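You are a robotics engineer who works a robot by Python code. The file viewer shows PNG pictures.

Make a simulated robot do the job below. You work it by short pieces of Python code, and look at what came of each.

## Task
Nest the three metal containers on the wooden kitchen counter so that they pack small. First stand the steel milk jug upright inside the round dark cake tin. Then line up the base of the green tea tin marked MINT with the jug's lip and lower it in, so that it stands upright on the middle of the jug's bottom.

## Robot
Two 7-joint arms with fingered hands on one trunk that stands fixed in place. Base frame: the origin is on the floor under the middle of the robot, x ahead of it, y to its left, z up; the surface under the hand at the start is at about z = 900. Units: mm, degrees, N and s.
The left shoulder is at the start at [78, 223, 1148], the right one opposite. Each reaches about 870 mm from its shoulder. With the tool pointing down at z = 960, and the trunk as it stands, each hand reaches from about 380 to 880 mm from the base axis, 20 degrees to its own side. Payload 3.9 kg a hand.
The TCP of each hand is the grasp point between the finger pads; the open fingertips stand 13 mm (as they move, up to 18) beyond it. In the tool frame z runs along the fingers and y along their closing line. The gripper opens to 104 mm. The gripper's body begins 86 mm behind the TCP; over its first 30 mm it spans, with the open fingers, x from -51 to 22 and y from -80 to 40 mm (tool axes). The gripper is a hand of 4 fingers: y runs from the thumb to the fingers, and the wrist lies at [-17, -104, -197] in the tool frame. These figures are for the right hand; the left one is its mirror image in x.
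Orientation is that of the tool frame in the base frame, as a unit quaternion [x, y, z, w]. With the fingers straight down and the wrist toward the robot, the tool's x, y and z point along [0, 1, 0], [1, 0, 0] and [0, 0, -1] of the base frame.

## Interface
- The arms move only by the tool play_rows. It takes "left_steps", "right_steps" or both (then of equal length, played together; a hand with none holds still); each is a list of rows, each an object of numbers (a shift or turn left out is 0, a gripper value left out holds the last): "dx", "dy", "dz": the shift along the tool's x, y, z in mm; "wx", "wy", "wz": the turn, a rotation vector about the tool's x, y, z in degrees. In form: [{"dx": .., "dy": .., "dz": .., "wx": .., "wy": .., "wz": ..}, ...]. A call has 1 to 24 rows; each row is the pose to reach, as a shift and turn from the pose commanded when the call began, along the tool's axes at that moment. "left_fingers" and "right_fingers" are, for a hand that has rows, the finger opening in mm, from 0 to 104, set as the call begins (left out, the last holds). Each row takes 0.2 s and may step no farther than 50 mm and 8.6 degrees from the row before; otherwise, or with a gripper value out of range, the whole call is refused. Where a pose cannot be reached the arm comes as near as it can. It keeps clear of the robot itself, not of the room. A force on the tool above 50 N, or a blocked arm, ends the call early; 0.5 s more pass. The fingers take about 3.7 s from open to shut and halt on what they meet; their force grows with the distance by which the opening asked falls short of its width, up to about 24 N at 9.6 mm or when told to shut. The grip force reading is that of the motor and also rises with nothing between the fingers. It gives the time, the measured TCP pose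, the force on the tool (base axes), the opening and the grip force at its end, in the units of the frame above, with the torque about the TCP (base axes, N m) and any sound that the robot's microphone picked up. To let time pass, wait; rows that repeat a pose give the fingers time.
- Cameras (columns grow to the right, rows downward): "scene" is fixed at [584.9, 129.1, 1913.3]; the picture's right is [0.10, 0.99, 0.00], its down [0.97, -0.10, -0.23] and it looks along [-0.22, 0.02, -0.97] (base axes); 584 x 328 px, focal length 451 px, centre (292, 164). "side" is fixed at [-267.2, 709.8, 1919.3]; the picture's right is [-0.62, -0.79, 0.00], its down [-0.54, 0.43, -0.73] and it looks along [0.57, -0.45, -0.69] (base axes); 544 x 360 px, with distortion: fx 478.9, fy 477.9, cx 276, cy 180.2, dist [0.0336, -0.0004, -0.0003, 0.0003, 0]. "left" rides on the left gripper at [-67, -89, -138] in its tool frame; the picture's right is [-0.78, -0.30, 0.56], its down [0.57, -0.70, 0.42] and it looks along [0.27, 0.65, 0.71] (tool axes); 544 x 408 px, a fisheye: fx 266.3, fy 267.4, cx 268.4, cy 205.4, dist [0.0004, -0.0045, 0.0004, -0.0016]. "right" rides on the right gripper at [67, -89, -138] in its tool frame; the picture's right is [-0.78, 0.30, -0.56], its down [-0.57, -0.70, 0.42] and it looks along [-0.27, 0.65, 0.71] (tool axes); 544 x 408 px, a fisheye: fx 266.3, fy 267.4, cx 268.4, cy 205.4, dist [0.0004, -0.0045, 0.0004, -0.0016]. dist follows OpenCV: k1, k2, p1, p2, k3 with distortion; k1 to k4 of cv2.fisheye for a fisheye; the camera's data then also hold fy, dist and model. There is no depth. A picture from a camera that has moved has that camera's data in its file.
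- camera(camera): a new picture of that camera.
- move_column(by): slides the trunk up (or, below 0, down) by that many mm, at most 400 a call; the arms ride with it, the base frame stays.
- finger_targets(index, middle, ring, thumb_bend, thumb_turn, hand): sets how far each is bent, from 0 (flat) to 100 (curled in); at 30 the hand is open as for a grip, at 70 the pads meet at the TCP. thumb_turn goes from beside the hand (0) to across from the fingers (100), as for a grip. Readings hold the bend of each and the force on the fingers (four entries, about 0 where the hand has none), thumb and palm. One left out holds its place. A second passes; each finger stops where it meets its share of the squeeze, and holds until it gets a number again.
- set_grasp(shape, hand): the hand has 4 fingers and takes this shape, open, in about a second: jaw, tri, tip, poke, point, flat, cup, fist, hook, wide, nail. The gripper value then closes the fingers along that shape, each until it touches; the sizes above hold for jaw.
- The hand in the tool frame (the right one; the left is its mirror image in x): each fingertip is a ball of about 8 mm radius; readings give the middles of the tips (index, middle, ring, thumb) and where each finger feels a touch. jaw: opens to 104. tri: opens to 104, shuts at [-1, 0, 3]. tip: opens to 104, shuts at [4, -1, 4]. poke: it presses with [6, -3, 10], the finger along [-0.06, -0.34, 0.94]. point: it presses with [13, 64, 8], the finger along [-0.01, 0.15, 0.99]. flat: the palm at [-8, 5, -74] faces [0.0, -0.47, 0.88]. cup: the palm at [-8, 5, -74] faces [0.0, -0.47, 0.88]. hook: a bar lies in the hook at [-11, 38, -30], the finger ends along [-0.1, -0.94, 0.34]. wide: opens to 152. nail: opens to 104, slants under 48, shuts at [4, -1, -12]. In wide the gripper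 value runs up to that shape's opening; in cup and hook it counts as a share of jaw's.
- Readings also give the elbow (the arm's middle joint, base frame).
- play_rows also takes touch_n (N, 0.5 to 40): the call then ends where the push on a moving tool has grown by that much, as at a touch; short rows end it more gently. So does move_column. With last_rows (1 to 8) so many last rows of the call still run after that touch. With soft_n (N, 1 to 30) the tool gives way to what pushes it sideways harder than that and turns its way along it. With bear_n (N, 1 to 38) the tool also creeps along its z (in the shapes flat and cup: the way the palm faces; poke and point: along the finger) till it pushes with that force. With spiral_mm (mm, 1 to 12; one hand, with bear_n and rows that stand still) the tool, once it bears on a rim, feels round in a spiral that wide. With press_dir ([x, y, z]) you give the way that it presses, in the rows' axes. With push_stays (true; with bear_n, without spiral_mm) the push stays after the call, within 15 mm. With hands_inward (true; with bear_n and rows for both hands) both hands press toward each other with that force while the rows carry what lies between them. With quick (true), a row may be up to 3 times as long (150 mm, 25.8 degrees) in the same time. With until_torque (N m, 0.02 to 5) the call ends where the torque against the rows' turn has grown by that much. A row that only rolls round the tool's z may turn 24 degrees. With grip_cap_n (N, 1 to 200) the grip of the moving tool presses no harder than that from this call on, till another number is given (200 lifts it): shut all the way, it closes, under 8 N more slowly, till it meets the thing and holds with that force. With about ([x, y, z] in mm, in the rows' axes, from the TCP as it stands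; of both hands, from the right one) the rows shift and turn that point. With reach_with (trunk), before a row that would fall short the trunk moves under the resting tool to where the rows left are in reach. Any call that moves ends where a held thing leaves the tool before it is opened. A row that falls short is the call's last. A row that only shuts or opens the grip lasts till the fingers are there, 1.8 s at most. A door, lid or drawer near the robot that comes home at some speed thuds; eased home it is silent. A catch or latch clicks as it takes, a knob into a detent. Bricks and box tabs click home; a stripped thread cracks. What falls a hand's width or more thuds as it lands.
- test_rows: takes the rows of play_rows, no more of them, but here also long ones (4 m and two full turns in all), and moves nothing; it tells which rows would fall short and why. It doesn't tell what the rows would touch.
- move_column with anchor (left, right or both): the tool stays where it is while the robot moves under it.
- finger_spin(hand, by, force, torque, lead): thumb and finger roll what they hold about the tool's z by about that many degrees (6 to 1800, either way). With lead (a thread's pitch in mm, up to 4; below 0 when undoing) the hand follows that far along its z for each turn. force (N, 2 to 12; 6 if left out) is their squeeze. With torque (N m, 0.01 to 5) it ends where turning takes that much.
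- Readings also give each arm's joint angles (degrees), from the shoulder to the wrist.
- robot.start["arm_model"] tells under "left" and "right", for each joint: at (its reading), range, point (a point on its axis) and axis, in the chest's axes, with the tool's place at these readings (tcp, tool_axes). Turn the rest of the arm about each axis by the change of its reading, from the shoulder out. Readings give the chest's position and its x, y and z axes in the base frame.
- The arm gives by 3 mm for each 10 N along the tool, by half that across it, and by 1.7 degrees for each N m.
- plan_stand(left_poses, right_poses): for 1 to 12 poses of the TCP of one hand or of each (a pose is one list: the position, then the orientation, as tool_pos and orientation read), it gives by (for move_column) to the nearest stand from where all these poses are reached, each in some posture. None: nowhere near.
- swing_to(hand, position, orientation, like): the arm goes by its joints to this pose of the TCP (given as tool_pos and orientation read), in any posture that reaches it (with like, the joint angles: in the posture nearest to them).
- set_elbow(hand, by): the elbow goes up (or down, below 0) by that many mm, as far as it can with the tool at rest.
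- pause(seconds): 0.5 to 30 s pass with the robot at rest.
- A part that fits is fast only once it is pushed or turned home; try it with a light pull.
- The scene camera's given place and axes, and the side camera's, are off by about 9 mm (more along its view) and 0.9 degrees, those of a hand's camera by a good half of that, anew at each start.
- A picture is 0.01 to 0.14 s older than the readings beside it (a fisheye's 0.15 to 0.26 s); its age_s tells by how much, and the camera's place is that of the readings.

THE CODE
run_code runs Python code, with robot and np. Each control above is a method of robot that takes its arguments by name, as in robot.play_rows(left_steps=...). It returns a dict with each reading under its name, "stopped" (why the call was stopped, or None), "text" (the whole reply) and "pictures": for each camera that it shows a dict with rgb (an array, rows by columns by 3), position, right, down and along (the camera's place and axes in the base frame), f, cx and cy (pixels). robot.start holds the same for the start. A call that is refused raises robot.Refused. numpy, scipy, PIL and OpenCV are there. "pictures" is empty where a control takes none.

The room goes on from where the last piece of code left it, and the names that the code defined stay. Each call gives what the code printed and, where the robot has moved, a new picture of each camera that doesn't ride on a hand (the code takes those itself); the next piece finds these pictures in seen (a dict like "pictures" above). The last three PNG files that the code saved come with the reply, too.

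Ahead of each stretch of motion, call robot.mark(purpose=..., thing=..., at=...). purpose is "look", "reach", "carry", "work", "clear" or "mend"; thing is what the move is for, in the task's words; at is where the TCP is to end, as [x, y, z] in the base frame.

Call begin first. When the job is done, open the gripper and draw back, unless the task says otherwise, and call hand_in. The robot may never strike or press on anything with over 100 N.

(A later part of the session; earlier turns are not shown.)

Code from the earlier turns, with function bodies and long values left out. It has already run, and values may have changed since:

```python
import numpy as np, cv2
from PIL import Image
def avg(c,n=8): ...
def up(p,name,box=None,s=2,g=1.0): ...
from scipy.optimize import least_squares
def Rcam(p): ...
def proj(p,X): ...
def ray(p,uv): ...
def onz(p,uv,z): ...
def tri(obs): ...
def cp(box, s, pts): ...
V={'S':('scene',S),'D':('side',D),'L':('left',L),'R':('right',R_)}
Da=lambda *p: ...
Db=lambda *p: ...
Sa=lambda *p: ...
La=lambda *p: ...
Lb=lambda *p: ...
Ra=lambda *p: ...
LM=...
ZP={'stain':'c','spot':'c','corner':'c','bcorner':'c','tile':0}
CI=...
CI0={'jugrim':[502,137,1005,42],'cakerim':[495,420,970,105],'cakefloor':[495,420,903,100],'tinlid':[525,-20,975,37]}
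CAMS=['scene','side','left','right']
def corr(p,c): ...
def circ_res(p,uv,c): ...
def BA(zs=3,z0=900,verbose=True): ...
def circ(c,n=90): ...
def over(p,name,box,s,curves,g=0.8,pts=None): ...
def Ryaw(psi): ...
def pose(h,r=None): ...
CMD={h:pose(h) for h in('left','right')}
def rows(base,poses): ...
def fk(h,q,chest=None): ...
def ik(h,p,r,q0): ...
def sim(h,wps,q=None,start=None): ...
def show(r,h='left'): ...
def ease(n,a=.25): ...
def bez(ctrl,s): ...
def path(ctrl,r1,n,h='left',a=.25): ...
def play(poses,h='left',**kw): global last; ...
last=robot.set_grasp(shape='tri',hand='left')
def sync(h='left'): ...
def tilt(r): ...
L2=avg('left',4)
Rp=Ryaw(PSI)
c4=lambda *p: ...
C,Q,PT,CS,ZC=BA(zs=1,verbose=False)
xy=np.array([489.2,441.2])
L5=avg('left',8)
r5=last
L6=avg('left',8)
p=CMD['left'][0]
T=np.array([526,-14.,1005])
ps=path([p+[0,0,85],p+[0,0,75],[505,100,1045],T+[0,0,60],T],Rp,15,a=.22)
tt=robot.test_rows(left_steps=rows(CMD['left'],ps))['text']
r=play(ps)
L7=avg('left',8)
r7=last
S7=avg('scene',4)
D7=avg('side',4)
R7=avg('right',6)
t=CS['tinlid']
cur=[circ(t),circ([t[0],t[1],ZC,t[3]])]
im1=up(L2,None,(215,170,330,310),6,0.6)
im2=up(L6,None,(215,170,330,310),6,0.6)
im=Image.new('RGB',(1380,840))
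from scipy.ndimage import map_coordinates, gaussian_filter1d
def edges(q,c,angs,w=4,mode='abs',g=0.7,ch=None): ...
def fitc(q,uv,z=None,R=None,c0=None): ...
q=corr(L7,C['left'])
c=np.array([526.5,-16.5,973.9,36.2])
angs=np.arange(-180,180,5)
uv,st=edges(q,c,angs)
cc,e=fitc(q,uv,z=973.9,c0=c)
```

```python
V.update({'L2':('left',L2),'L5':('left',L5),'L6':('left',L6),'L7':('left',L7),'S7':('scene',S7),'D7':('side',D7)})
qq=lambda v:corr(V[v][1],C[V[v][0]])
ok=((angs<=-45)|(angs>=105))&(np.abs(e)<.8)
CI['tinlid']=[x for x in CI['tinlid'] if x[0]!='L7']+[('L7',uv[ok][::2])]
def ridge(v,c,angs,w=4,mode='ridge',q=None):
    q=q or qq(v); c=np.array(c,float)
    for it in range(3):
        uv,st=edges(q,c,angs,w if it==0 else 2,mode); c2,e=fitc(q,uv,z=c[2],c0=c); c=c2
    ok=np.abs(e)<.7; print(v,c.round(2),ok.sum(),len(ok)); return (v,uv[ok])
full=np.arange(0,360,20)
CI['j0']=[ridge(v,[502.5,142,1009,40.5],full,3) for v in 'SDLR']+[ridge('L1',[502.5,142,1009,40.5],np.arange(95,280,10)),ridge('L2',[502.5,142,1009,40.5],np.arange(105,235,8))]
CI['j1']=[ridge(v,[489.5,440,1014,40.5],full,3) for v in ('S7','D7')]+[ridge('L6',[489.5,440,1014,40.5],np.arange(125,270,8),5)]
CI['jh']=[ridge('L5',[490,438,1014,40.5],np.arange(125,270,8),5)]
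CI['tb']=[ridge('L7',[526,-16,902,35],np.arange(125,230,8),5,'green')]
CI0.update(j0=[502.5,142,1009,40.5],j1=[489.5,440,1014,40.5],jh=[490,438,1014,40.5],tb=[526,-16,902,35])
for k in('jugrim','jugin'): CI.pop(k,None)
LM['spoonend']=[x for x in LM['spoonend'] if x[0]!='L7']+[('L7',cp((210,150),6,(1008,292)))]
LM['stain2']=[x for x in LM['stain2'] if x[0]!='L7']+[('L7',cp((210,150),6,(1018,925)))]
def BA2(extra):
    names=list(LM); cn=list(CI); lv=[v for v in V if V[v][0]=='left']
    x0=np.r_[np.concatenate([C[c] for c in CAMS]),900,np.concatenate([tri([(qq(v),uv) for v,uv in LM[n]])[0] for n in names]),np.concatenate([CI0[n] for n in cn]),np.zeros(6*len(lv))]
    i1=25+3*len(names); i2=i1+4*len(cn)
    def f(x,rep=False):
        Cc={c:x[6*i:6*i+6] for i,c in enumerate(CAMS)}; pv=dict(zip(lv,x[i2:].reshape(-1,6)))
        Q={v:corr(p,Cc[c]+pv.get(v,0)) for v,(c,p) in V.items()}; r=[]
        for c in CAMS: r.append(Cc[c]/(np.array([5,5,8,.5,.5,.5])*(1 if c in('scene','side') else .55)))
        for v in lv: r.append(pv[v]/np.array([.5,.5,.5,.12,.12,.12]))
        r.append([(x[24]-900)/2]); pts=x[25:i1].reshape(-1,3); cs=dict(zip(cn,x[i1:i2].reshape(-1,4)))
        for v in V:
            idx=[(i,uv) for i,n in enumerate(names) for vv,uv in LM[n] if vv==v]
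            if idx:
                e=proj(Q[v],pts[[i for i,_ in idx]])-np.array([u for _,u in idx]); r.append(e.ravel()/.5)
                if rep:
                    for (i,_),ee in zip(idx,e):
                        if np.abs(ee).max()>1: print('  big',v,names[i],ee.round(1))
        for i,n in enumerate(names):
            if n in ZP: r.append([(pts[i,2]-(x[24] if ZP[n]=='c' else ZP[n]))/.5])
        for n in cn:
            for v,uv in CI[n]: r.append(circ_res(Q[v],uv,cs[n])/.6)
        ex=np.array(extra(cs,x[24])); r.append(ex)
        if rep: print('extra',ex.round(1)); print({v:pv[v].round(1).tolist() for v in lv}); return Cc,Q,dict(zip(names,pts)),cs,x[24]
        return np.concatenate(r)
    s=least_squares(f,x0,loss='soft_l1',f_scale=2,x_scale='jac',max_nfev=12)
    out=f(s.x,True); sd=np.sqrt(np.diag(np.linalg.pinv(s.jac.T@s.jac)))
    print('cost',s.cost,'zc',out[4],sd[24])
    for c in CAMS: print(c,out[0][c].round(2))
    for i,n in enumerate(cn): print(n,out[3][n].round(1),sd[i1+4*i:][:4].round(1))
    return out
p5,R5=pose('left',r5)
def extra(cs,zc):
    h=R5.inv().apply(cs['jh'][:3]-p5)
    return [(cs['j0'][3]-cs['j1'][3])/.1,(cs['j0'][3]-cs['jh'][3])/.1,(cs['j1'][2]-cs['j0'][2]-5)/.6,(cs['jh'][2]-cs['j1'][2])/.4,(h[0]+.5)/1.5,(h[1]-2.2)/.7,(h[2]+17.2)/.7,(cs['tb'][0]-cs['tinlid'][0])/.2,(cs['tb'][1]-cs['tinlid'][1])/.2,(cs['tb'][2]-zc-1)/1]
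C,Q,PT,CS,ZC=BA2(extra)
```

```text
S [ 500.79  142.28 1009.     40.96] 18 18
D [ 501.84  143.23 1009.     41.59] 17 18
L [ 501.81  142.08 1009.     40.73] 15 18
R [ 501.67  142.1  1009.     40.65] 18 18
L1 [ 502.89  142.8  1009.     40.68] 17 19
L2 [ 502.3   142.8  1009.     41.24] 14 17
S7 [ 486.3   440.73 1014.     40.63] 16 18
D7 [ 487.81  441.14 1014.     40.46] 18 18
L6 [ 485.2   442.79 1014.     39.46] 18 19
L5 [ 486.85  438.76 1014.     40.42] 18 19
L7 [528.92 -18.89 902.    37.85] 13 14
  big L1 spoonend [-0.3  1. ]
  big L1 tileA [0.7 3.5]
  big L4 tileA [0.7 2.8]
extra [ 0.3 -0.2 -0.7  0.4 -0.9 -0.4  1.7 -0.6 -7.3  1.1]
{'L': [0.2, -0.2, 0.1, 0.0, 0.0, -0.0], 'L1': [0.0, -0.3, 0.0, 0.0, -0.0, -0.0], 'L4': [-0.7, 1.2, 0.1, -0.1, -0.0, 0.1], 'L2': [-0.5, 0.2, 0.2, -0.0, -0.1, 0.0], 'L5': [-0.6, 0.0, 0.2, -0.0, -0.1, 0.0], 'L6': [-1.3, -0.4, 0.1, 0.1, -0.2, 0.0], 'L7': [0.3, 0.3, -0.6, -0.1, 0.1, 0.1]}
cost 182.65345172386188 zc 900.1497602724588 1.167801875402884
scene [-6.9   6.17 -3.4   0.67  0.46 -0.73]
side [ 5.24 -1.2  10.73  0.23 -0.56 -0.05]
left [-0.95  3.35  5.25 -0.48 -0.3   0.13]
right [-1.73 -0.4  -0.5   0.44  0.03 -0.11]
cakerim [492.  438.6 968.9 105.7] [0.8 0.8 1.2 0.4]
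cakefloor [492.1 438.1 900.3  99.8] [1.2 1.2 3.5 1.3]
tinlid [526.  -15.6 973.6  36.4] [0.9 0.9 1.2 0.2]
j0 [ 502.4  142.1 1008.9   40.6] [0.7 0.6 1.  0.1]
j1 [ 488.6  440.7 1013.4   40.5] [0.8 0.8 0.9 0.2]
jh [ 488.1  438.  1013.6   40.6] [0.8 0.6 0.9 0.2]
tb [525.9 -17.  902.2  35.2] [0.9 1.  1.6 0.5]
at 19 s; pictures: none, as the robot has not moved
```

```python
LM.pop('tileA',None)
import inspect
def BA2(extra):
    names=list(LM); cn=list(CI); lv=[v for v in V if V[v][0]=='left']
    x0=np.r_[np.concatenate([C[c] for c in CAMS]),900,np.concatenate([tri([(qq(v),uv) for v,uv in LM[n]])[0] for n in names]),np.concatenate([CS.get(n,CI0[n]) for n in cn]),np.zeros(6*len(lv))]
    i1=25+3*len(names); i2=i1+4*len(cn)
    def f(x,rep=False):
        Cc={c:x[6*i:6*i+6] for i,c in enumerate(CAMS)}; pv=dict(zip(lv,x[i2:].reshape(-1,6)))
        Q={v:corr(p,Cc[c]+pv.get(v,0)) for v,(c,p) in V.items()}; r=[]
        for c in CAMS: r.append(Cc[c]/(np.array([5,5,8,.5,.5,.5])*(1 if c in('scene','side') else .55)))
        for v in lv: r.append(pv[v]/np.array([.5,.5,.5,.12,.12,.12]))
        r.append([(x[24]-900)/2]); pts=x[25:i1].reshape(-1,3); cs=dict(zip(cn,x[i1:i2].reshape(-1,4)))
        for v in V:
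            idx=[(i,uv) for i,n in enumerate(names) for vv,uv in LM[n] if vv==v]
            if idx:
                e=proj(Q[v],pts[[i for i,_ in idx]])-np.array([u for _,u in idx]); r.append(e.ravel()/.5)
                if rep:
                    for (i,_),ee in zip(idx,e):
                        if np.abs(ee).max()>1: print('  big',v,names[i],ee.round(1))
        for i,n in enumerate(names):
            if n in ZP: r.append([(pts[i,2]-(x[24] if ZP[n]=='c' else ZP[n]))/.5])
        for n in cn:
            for v,uv in CI[n]:
                e=circ_res(Q[v],uv,cs[n]); r.append(e/.6)
                if rep: print(n,v,round(float(np.sqrt((e**2).mean())),2),end='; ')
        ex=np.array(extra(cs,x[24])); r.append(ex)
        if rep: print('\nextra',ex.round(1)); print({v:pv[v].round(1).tolist() for v in lv}); return Cc,Q,dict(zip(names,pts)),cs,x[24]
        return np.concatenate(r)
    x=x0.copy()
    for it in range(5):
        f0=f(x); J=np.array([(f(x+1e-3*np.eye(len(x))[i])-f0)/1e-3 for i in range(len(x))]).T
        w=1/np.sqrt(np.sqrt(1+(f0/2)**2)) if it>0 else np.ones(len(f0))
        dx=np.linalg.lstsq(J*w[:,None],-f0*w,rcond=None)[0]; x+=dx
    out=f(x,True); sd=np.sqrt(np.diag(np.linalg.pinv(J.T@J)))
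    print('cost',.5*(f(x)**2).sum(),'step',np.abs(dx).max(),'zc',out[4],sd[24])
    for c in CAMS: print(c,out[0][c].round(2))
    for i,n in enumerate(cn): print(n,out[3][n].round(1),sd[i1+4*i:][:4].round(1))
    return out
C,Q,PT,CS,ZC=BA2(extra)
over(Q['L7'],'a.png',(240,200,385,330),8,[circ(CS['tinlid']),circ(CS['tb'])],0.6,pts=None)
over(Q['L6'],'b.png',(205,165,380,335),6,[circ(CS['j1']),circ([*CS['j1'][:2],905,41.5])],0.5)
```

```text
big L1 spoonend [-0.3  1. ]
cakerim S 0.74; cakerim L 0.52; cakerim D 0.51; cakerim L4 0.51; cakefloor S 0.56; cakefloor L 0.73; cakefloor D 0.37; tinlid S 0.44; tinlid L 0.21; tinlid R 0.59; tinlid D 0.35; tinlid L1 0.62; tinlid L7 0.32; j0 S 0.32; j0 D 0.39; j0 L 0.19; j0 R 0.2; j0 L1 0.27; j0 L2 0.39; j1 S7 0.22; j1 D7 0.19; j1 L6 0.39; jh L5 0.21; tb L7 0.45; 
extra [ 0.6 -0.1  0.   0.3 -0.7  0.2  0.3  0.  -1.2  2.5]
{'L': [0.2, -0.0, 0.3, 0.1, 0.0, 0.1], 'L1': [0.2, -0.7, 0.2, -0.0, -0.0, -0.2], 'L4': [-0.1, 0.8, -0.0, -0.1, 0.0, -0.0], 'L2': [-0.1, 0.1, 0.2, -0.0, -0.0, 0.0], 'L5': [-0.0, 0.1, 0.0, -0.0, -0.0, 0.0], 'L6': [-0.3, -0.3, -0.2, 0.1, -0.1, -0.0], 'L7': [0.0, 0.0, -0.4, -0.0, 0.1, 0.1]}
cost 102.14634559279561 step 0.027089444690710673 zc 900.81885406863 1.0204820409077973
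scene [-6.02  8.95 -9.03  0.88  0.35 -0.72]
side [ 4.81 -2.26  5.25  0.23 -0.5  -0.05]
left [-2.62  2.33  3.8  -0.52 -0.16  0.03]
right [ 1.14 -1.65 -2.05  0.29  0.07 -0.11]
cakerim [490.  438.9 972.6 104.7] [0.7 0.7 1.  0.3]
cakefloor [491.  438.3 904.9  98.7] [1.  1.  2.7 0.9]
tinlid [527.2 -17.5 972.6  36.8] [0.8 0.8 1.  0.2]
j0 [ 502.4  141.1 1009.4   41. ] [0.6 0.6 0.8 0.1]
j1 [ 488.1  441.1 1014.5   40.9] [0.7 0.7 0.7 0.1]
jh [ 488.5  437.7 1014.6   41. ] [0.8 0.6 0.6 0.2]
tb [527.2 -17.8 904.3  36.7] [0.8 0.8 1.3 0.4]
at 19 s; pictures: a.png, b.png
```

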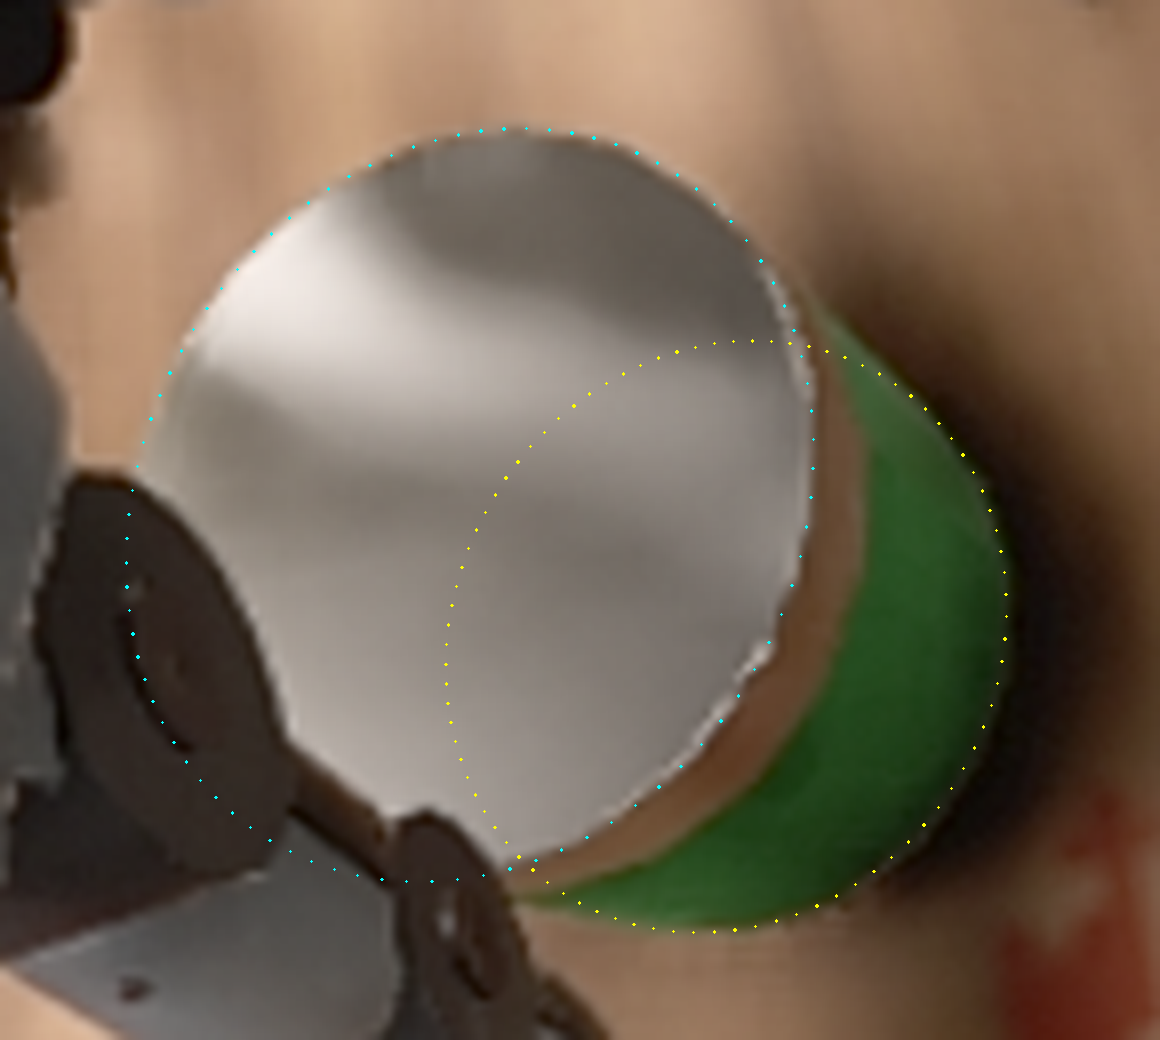

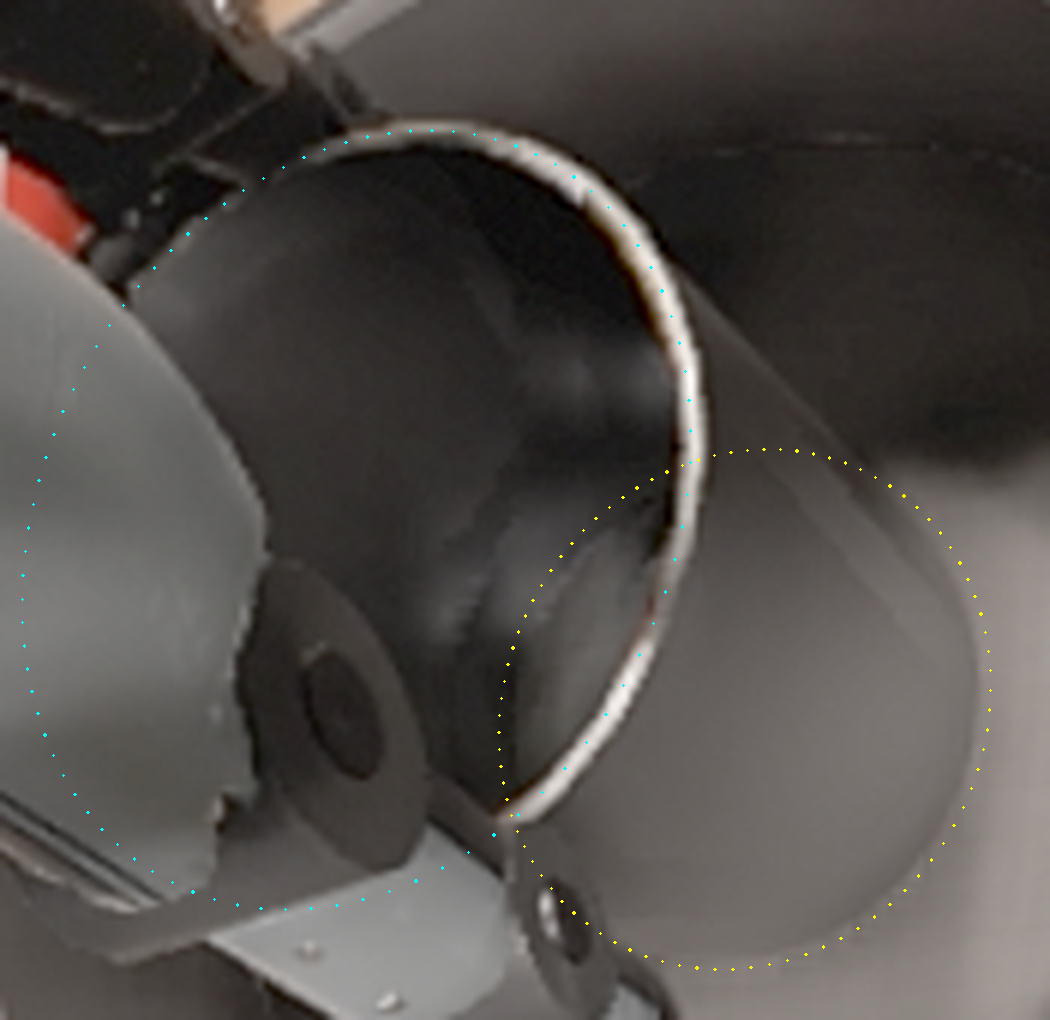

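```python
sync(); G=np.array([526.9,-16.8,971.5])
robot.mark(purpose='reach',thing='green tea tin marked MINT',at=G.tolist())
r=play(path([G+[0,0,18],G],Rp,4))
L8=avg('left',6); r8=last
assert not r['stopped'] and max(r['left_finger forces'])<1 and abs(r['left_tool_pos'][2]-971.5)<1.6
r=play([CMD['left']],left_fingers=62,grip_cap_n=9)
L9=avg('left',8); r9=last
cur=[circ(CS['tinlid']),circ(CS['tb'])]
over(corr(L8,C['left']),'a.png',(205,150,400,370),5,cur,0.6)
over(corr(L9,C['left']),'b.png',(205,150,400,370),5,cur,0.6)
```

```text
t 20.4 stopped None
  tool_pos [525.9, -17.0, 971.0]
  orientation [0.992, 0.129, 0.0, 0.001]
  wrist_force [0.2, 0.1, -0.6]
  wrist_torque [-0.01, -0.03, 0.0]
  grip_width 97.8
  gripper_force 0.0
  bend [33.0, 33.0, 95.0, 33.0, 98.0]
  finger forces [0.0, 0.0, 0.0, 0.0, 0.1, 0.0]
  fingertips [[-11.8, 53.6, 3.6], [11.3, 56.0, 3.6], [30.9, -7.0, -54.3], [0.1, -57.4, 2.4]]
  joint angles [59.6, 46.8, -47.9, 113.3, 81.7, -69.0, -3.8]
  chest [0.3, 0.2, 1145.0]
  + left joints allow a turn about the tool's z of [170.0, -180.0]
left 4.75533715711464
t 21.7 stopped stopped in row 1 (left hand): the held thing left the tool; the commanded pose is now the measured one
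  tool_pos [526.0, -16.9, 970.9]
  orientation [0.992, 0.129, -0.001, 0.001]
  wrist_force [0.3, 0.6, -0.6]
  wrist_torque [-0.04, 0.0, 0.01]
  grip_width 72.6
  gripper_force 8.8
  bend [47.0, 47.0, 98.0, 38.0, 99.0]
  finger forces [2.8, 2.3, 0.1, 0.1, 4.9, 0.1]
  fingertips [[-10.3, 38.2, 4.1], [10.9, 38.5, 3.9], [29.4, -7.2, -58.1], [0.3, -45.6, 4.2]]
  joint angles [59.6, 46.8, -47.9, 113.3, 81.7, -69.0, -3.8]
  chest [0.4, 0.3, 1145.0]
  + left_mean force [-0.1, -0.23, -0.36]
  + left_touch [[-8.8, 31.9, 4.6], [9.8, 31.8, 2.8], None, [0.1, -37.9, 1.6]]
  + right_mean force [-0.01, -0.09, 0.06]
  + left joints allow a turn about the tool's z of [170.0, -180.0]
  + stopped in row 1 (left hand) the held thing left the tool; the commanded pose is now the measured one
left 3.6041373631135367
at 22 s; pictures: scene, side, a.png, b.png
```

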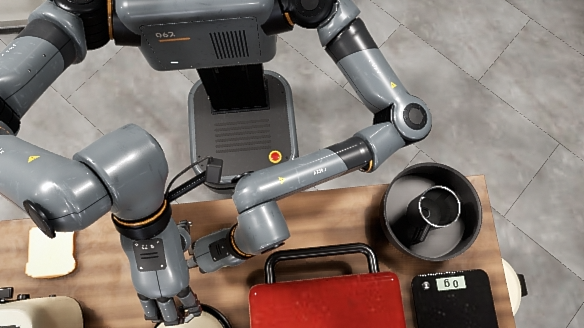

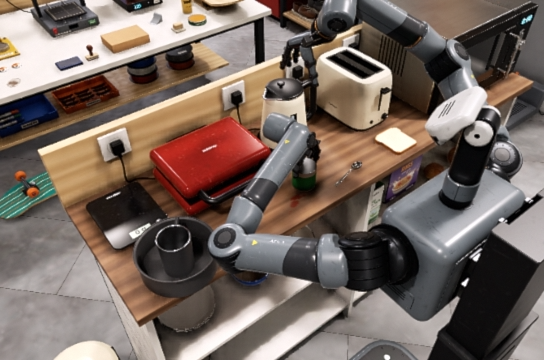

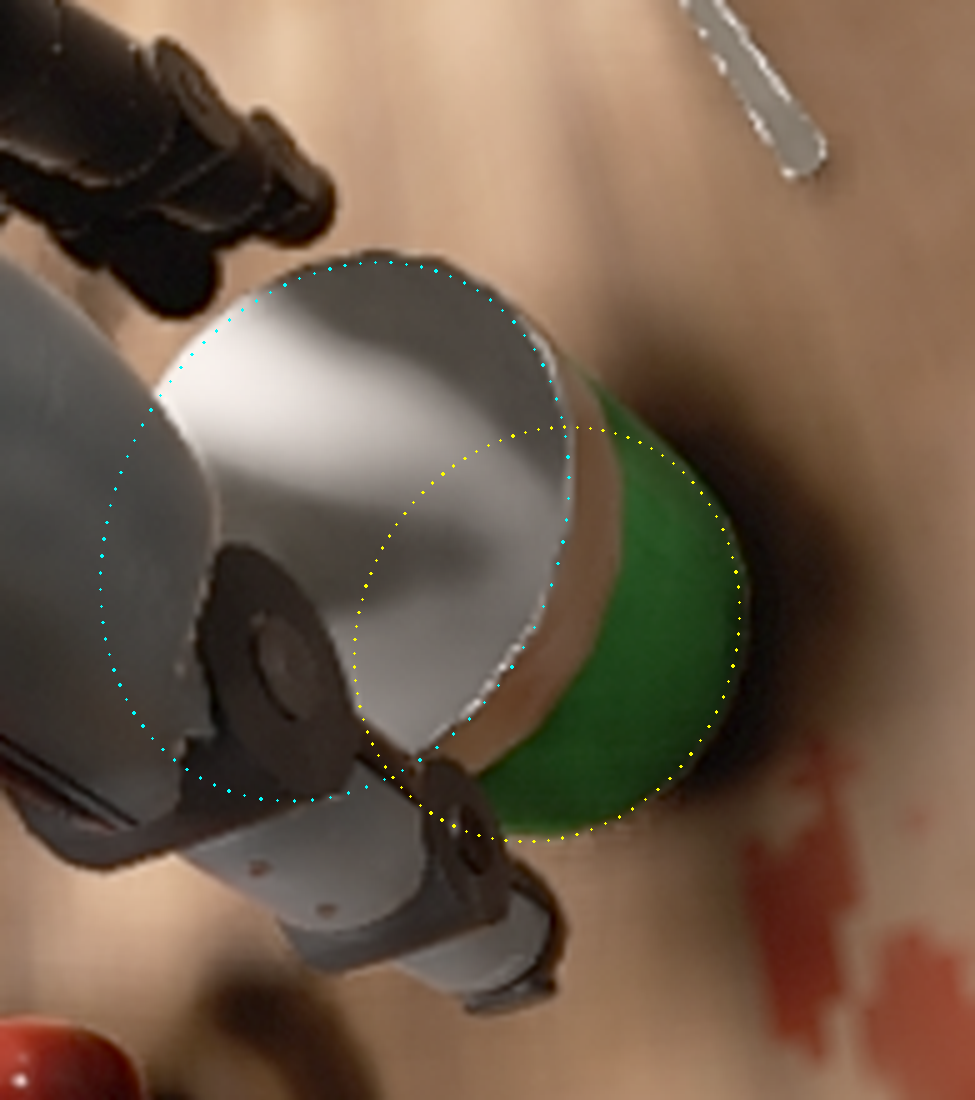

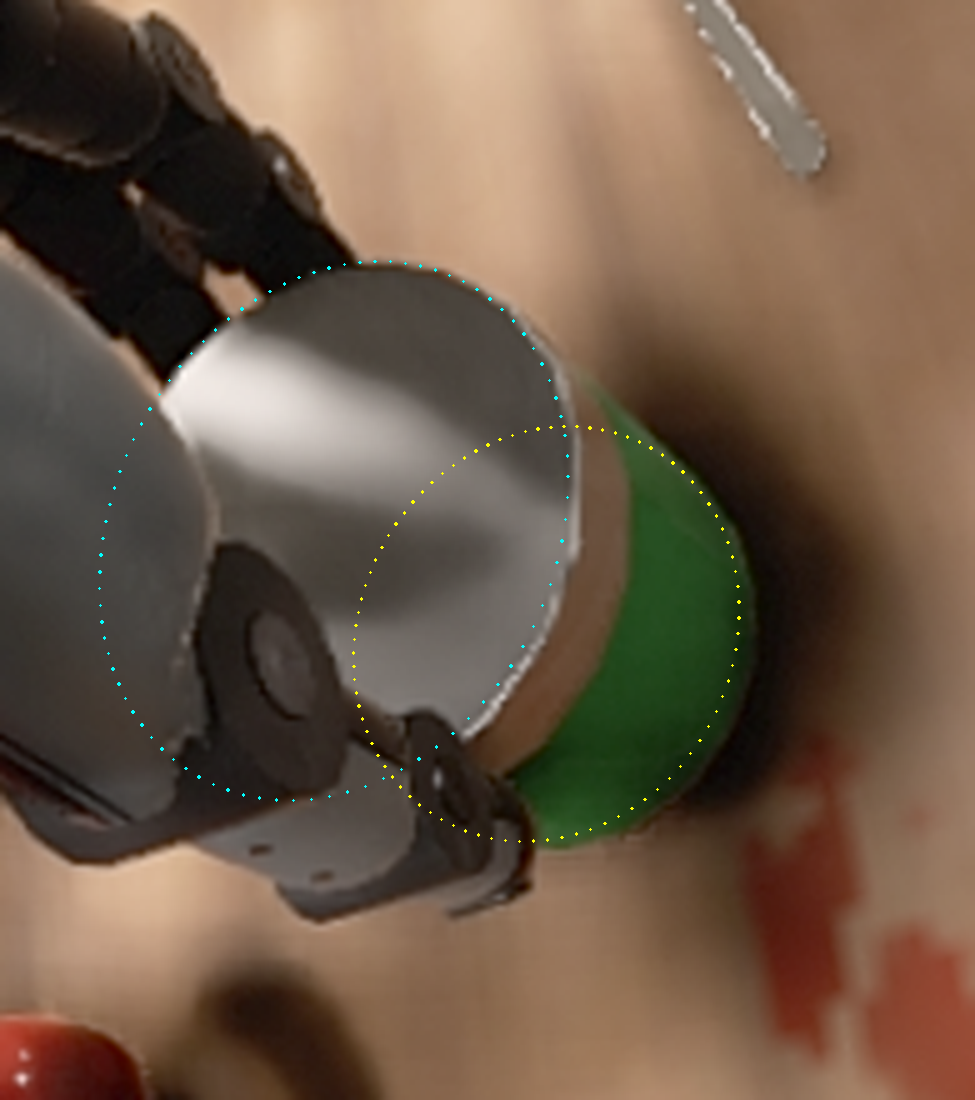

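```python
V.update({'L8':('left',L8),'L9':('left',L9)})
def lid(v,c,angs):
    q=qq(v); c=np.array(c,float)
    for it in range(3):
        uv,st=edges(q,c,angs,4 if it==0 else 2); c,e=fitc(q,uv,R=c[3],c0=c)
    return c,uv[np.abs(e)<.8]
for Rr in(36,36.5,37):
    for v,rr,c0,an in(('L7',r7,[527,-17.5,973,Rr],np.arange(105,315,5)),('L8',r8,[527,-17.5,973.5,Rr],np.arange(115,295,5)),('L9',r9,[526,-14.5,973.5,Rr],np.arange(130,295,5))):
        c,uv=lid(v,c0,an); p,R=pose('left',rr); print(Rr,v,c.round(1),'tool',R.inv().apply(c[:3]-p).round(1),len(uv))
```

```text
36 L7 [525.9 -16.3 976.2  36. ] tool [-2.6  0.9 30.2] 38
36 L8 [523.9 -15.8 978.1  36. ] tool [-1.6 -1.7 -7.1] 28
36 L9 [523.4 -13.4 978.   36. ] tool [-1.6 -4.1 -7.1] 27
36.5 L7 [527.1 -17.3 973.9  36.5] tool [-1.8  2.2 32.5] 38
36.5 L8 [525.1 -16.8 976.3  36.5] tool [-0.7 -0.4 -5.3] 27
36.5 L9 [524.5 -14.2 976.2  36.5] tool [-0.7 -3.  -5.3] 28
37 L7 [528.2 -18.3 971.5  37. ] tool [-0.9  3.4 34.9] 38
37 L8 [526.2 -17.7 974.5  37. ] tool [ 0.2  0.7 -3.5] 27
37 L9 [525.7 -15.1 974.5  37. ] tool [ 0.1 -1.8 -3.6] 28
at 22 s; pictures: none, as the robot has not moved
```

```python
sync(); p=CMD['left'][0]
TT=np.array([-0.4,-2.5,0]); J=CS['j1'].copy()
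T=np.array([J[0],J[1],1098.])-Rp.apply(TT)
ps=path([p+[0,0,110],[470,-10,1120],[480,250,1120],T+[0,0,35],T],Rp,17,a=.28)
ps=[(p,Rp)]+ps
X=np.array([q for q,_ in ps]); print(X.round(0))
assert all((q[0]+37<535) or (q[2]-72>1003) for q in X if 60<q[1]<330)
tt=robot.test_rows(left_steps=rows(CMD['left'],ps))['text']; print(tt)
assert tt.startswith('every row')
robot.mark(purpose='carry',thing='green tea tin marked MINT',at=T.tolist())
r=play(ps,left_fingers=60,grip_cap_n=10)
L10=avg('left',10); r10=last; S10=avg('scene',3); D10=avg('side',3)
V['L10']=('left',L10)
p,R=pose('left'); top=p+R.apply(TT+[0,0,-4.3]); bot=p+R.apply(TT+[0,0,69])
cur=[circ([*top,36.8]),circ([*bot,36.7]),circ(J)]
over(qq('L10'),'a.png',(205,170,400,350),6.5,cur,0.55)
up(D10,'b.png',(110,170,240,300),8,0.6)
up(S10,'c.png',(380,150,520,280),8,0.6)
```

```text
[[ 526.  -17.  971.]
 [ 526.  -17.  979.]
 [ 525.  -16.  997.]
 [ 521.  -13. 1022.]
 [ 513.   -0. 1053.]
 [ 502.   31. 1079.]
 [ 495.   69. 1094.]
 [ 490.  109. 1104.]
 [ 487.  150. 1110.]
 [ 486.  192. 1114.]
 [ 485.  233. 1117.]
 [ 485.  275. 1119.]
 [ 485.  317. 1120.]
 [ 486.  358. 1119.]
 [ 487.  393. 1116.]
 [ 488.  419. 1112.]
 [ 489.  435. 1105.]
 [ 489.  439. 1098.]]
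every row is in reach
left fingertips at the last pose, as now bent (base frame): [[489.0, 400.0, 1093.0], [509.0, 406.0, 1093.0], [516.0, 454.0, 1155.0], [477.0, 483.0, 1093.0]]
t 23.7 stopped stopped in row 7 (left hand): the held thing left the tool; the commanded pose is now the measured one
  tool_pos [498.2, 50.0, 1087.2]
  orientation [0.992, 0.129, 0.0, 0.001]
  wrist_force [-0.4, -0.8, -0.2]
  wrist_torque [0.02, 0.02, -0.02]
  grip_width 61.5
  gripper_force 0.1
  bend [47.0, 47.0, 95.0, 46.0, 100.0]
  finger forces [0.0, 0.1, 0.0, 0.1, 0.0, 0.0]
  fingertips [[-10.7, 37.1, 3.9], [10.9, 38.5, 3.9], [29.4, -6.8, -54.3], [-0.3, -38.9, 3.1]]
  joint angles [62.3, 57.8, -32.1, 119.1, 98.1, -80.0, -3.4]
  chest [0.6, -1.5, 1144.5]
  + left joints allow a turn about the tool's z of [90.0, -150.0]
  + stopped in row 7 (left hand) the held thing left the tool; the commanded pose is now the measured one
left 3.654129186426845
scene 0.534415308308621
side 0.5445908368431831
at 24 s; pictures: scene, side, a.png, b.png, c.png
```

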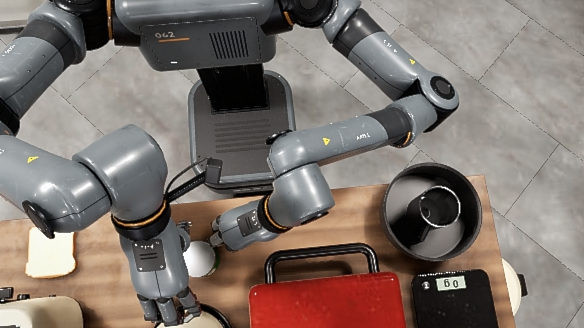

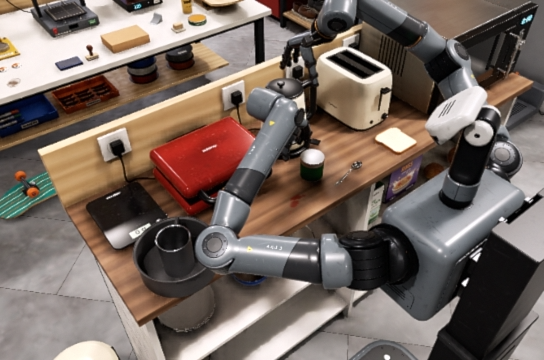

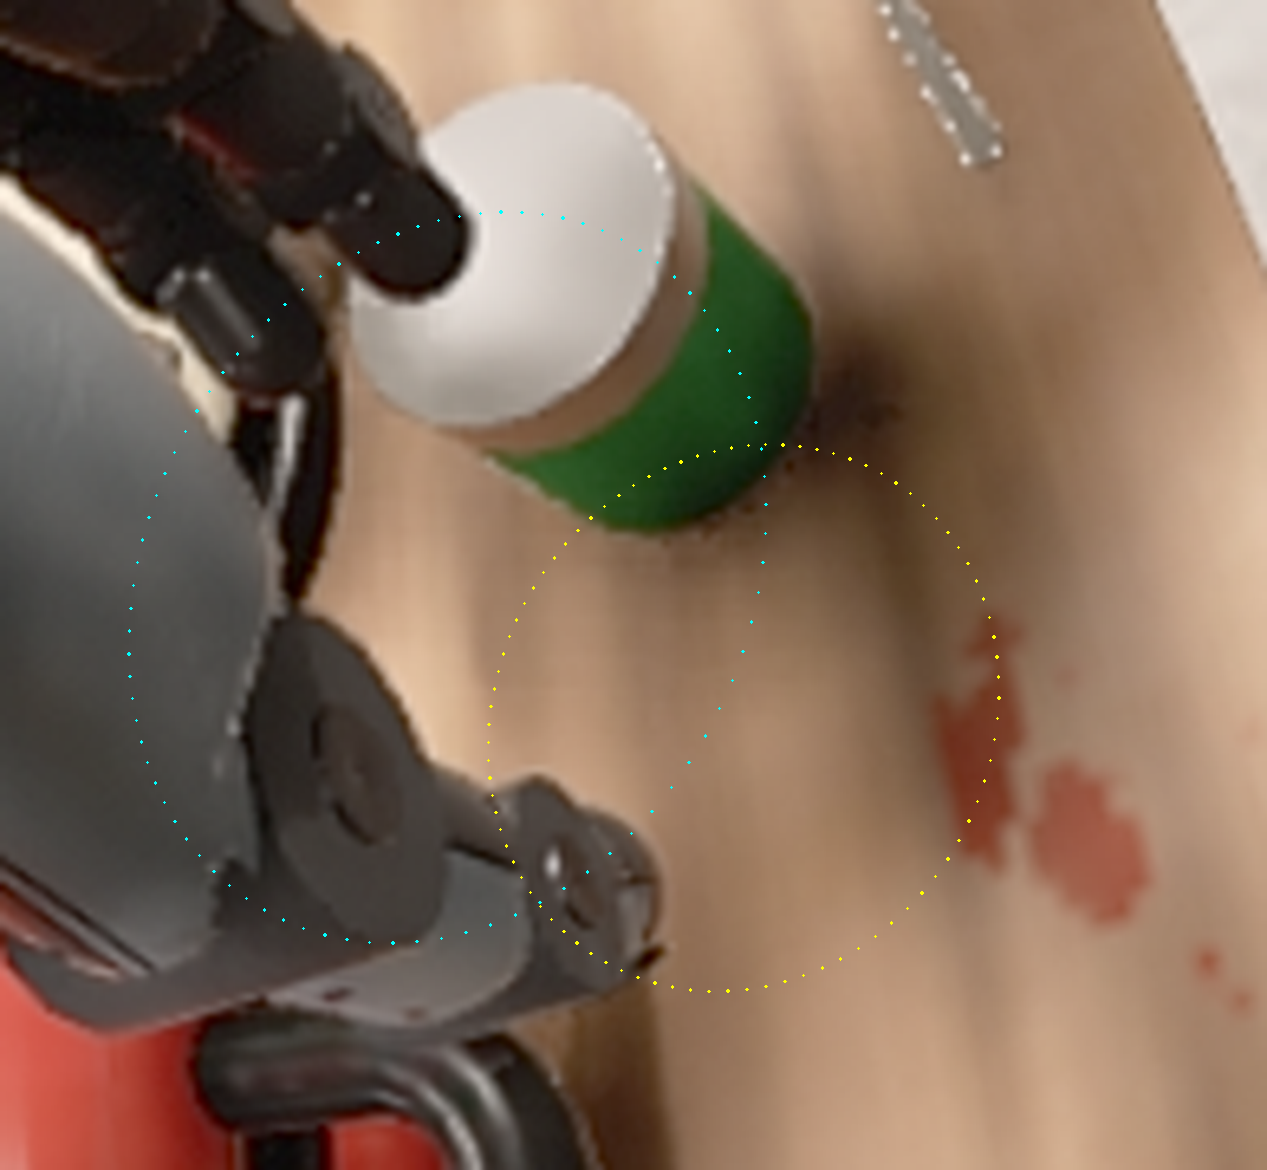

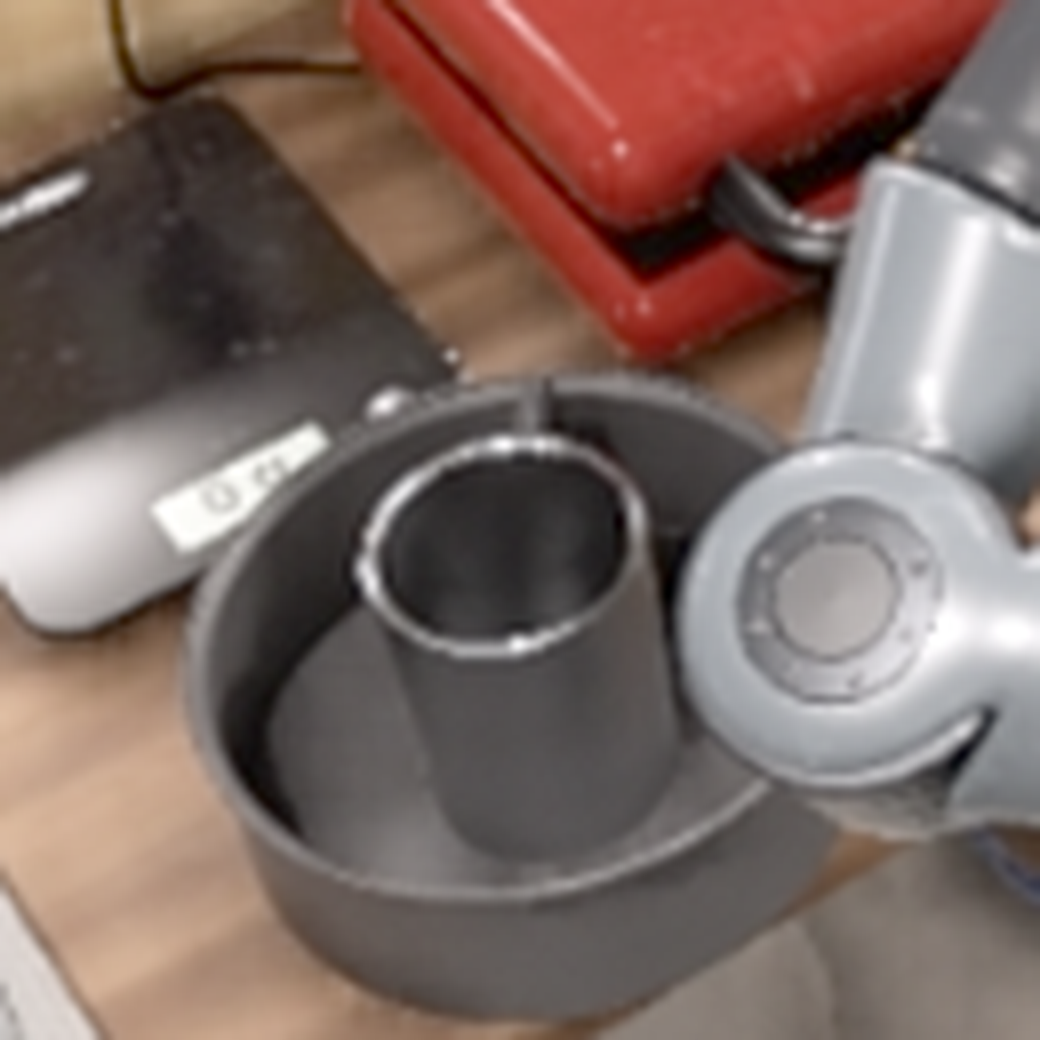

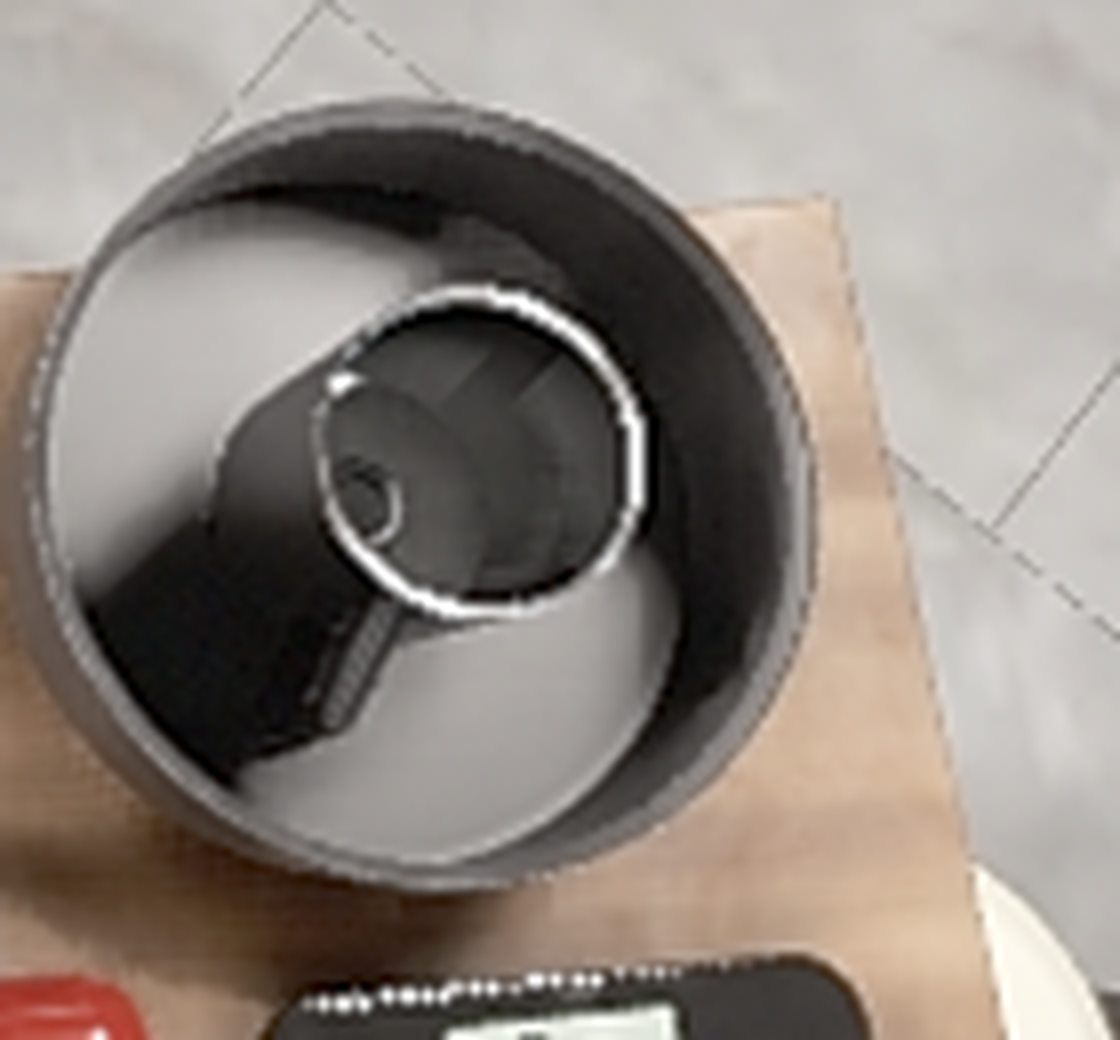

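```python
print(r10['text'])
L11=avg('left',10); S11=avg('scene',3); D11=avg('side',3); R11=avg('right',8)
V.update({'L11':('left',L11)})
c,uv=lid('L11',[*onz(qq('L11'),cp((205,170),6.5,(512,255)),975)[0],36.8],np.arange(40,290,5)); print(c,len(uv))
cur=[circ(c),circ([c[0],c[1],903,36.7])]
over(qq('L11'),'a.png',(215,150,385,290),7,cur,0.6)
over(corr(R11,C['right']),'b.png',(60,200,340,408),5,cur,0.7)
over(corr(D11,C['side']),'c.png',(250,110,380,210),9,cur,0.7)
```

```text
time_s: 23.7
left_tool_pos: [498.2, 50.0, 1087.2]
left_orientation: [0.992, 0.129, 0.0, 0.001]
left_wrist_force: [-0.4, -0.8, -0.2]
left_wrist_torque: [0.02, 0.02, -0.02]
left_grip_width: 61.5
left_gripper_force: 0.1
left_shape: tri
left_bend: [47.0, 47.0, 95.0, 46.0, 100.0]
left_finger forces: [0.0, 0.1, 0.0, 0.1, 0.0, 0.0]
left_fingertips: [[-10.7, 37.1, 3.9], [10.9, 38.5, 3.9], [29.4, -6.8, -54.3], [-0.3, -38.9, 3.1]]
left_joint angles: [62.3, 57.8, -32.1, 119.1, 98.1, -80.0, -3.4]
left_elbow: [302.4, 411.6, 1126.6]
right_tool_pos: [570.4, -23.6, 1261.0]
right_orientation: [0.707, 0.707, -0.001, -0.001]
right_wrist_force: [-0.5, 0.0, 0.1]
right_wrist_torque: [0.02, 0.01, 0.0]
right_grip_width: 103.9
right_gripper_force: 0.0
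right_shape: jaw
right_bend: [30.0, 30.0, 30.0, 30.0, 98.0]
right_finger forces: [0.0, 0.0, 0.1, 0.0, 0.0, 0.1]
right_fingertips: [[12.2, 58.8, 2.2], [-11.1, 59.2, 3.9], [-35.4, 60.1, 0.5], [0.2, -59.1, 0.8]]
right_joint angles: [106.8, 48.4, -54.0, 75.3, -103.6, 99.6, -132.4]
right_elbow: [332.6, -314.8, 1294.4]
left joints allow a turn about the tool's z of: [90.0, -150.0]
trunk travel left (down, up): [-597.0, 343.0]
chest position: [0.6, -1.5, 1144.5]
chest axes: [[1.0, 0.0001, -0.0007], [-0.0001, 1.0, 0.0008], [0.0007, -0.0008, 1.0]]
stopped in row 7 (left hand): the held thing left the tool; the commanded pose is now the measured one
left 2.8437807586131747
scene 0.534930056598403
side 0.5442340563831105
right 3.30603675809245
[546.76045819 -66.24012417 968.43508563  36.8       ] 50
at 24 s; pictures: a.png, b.png, c.png
```

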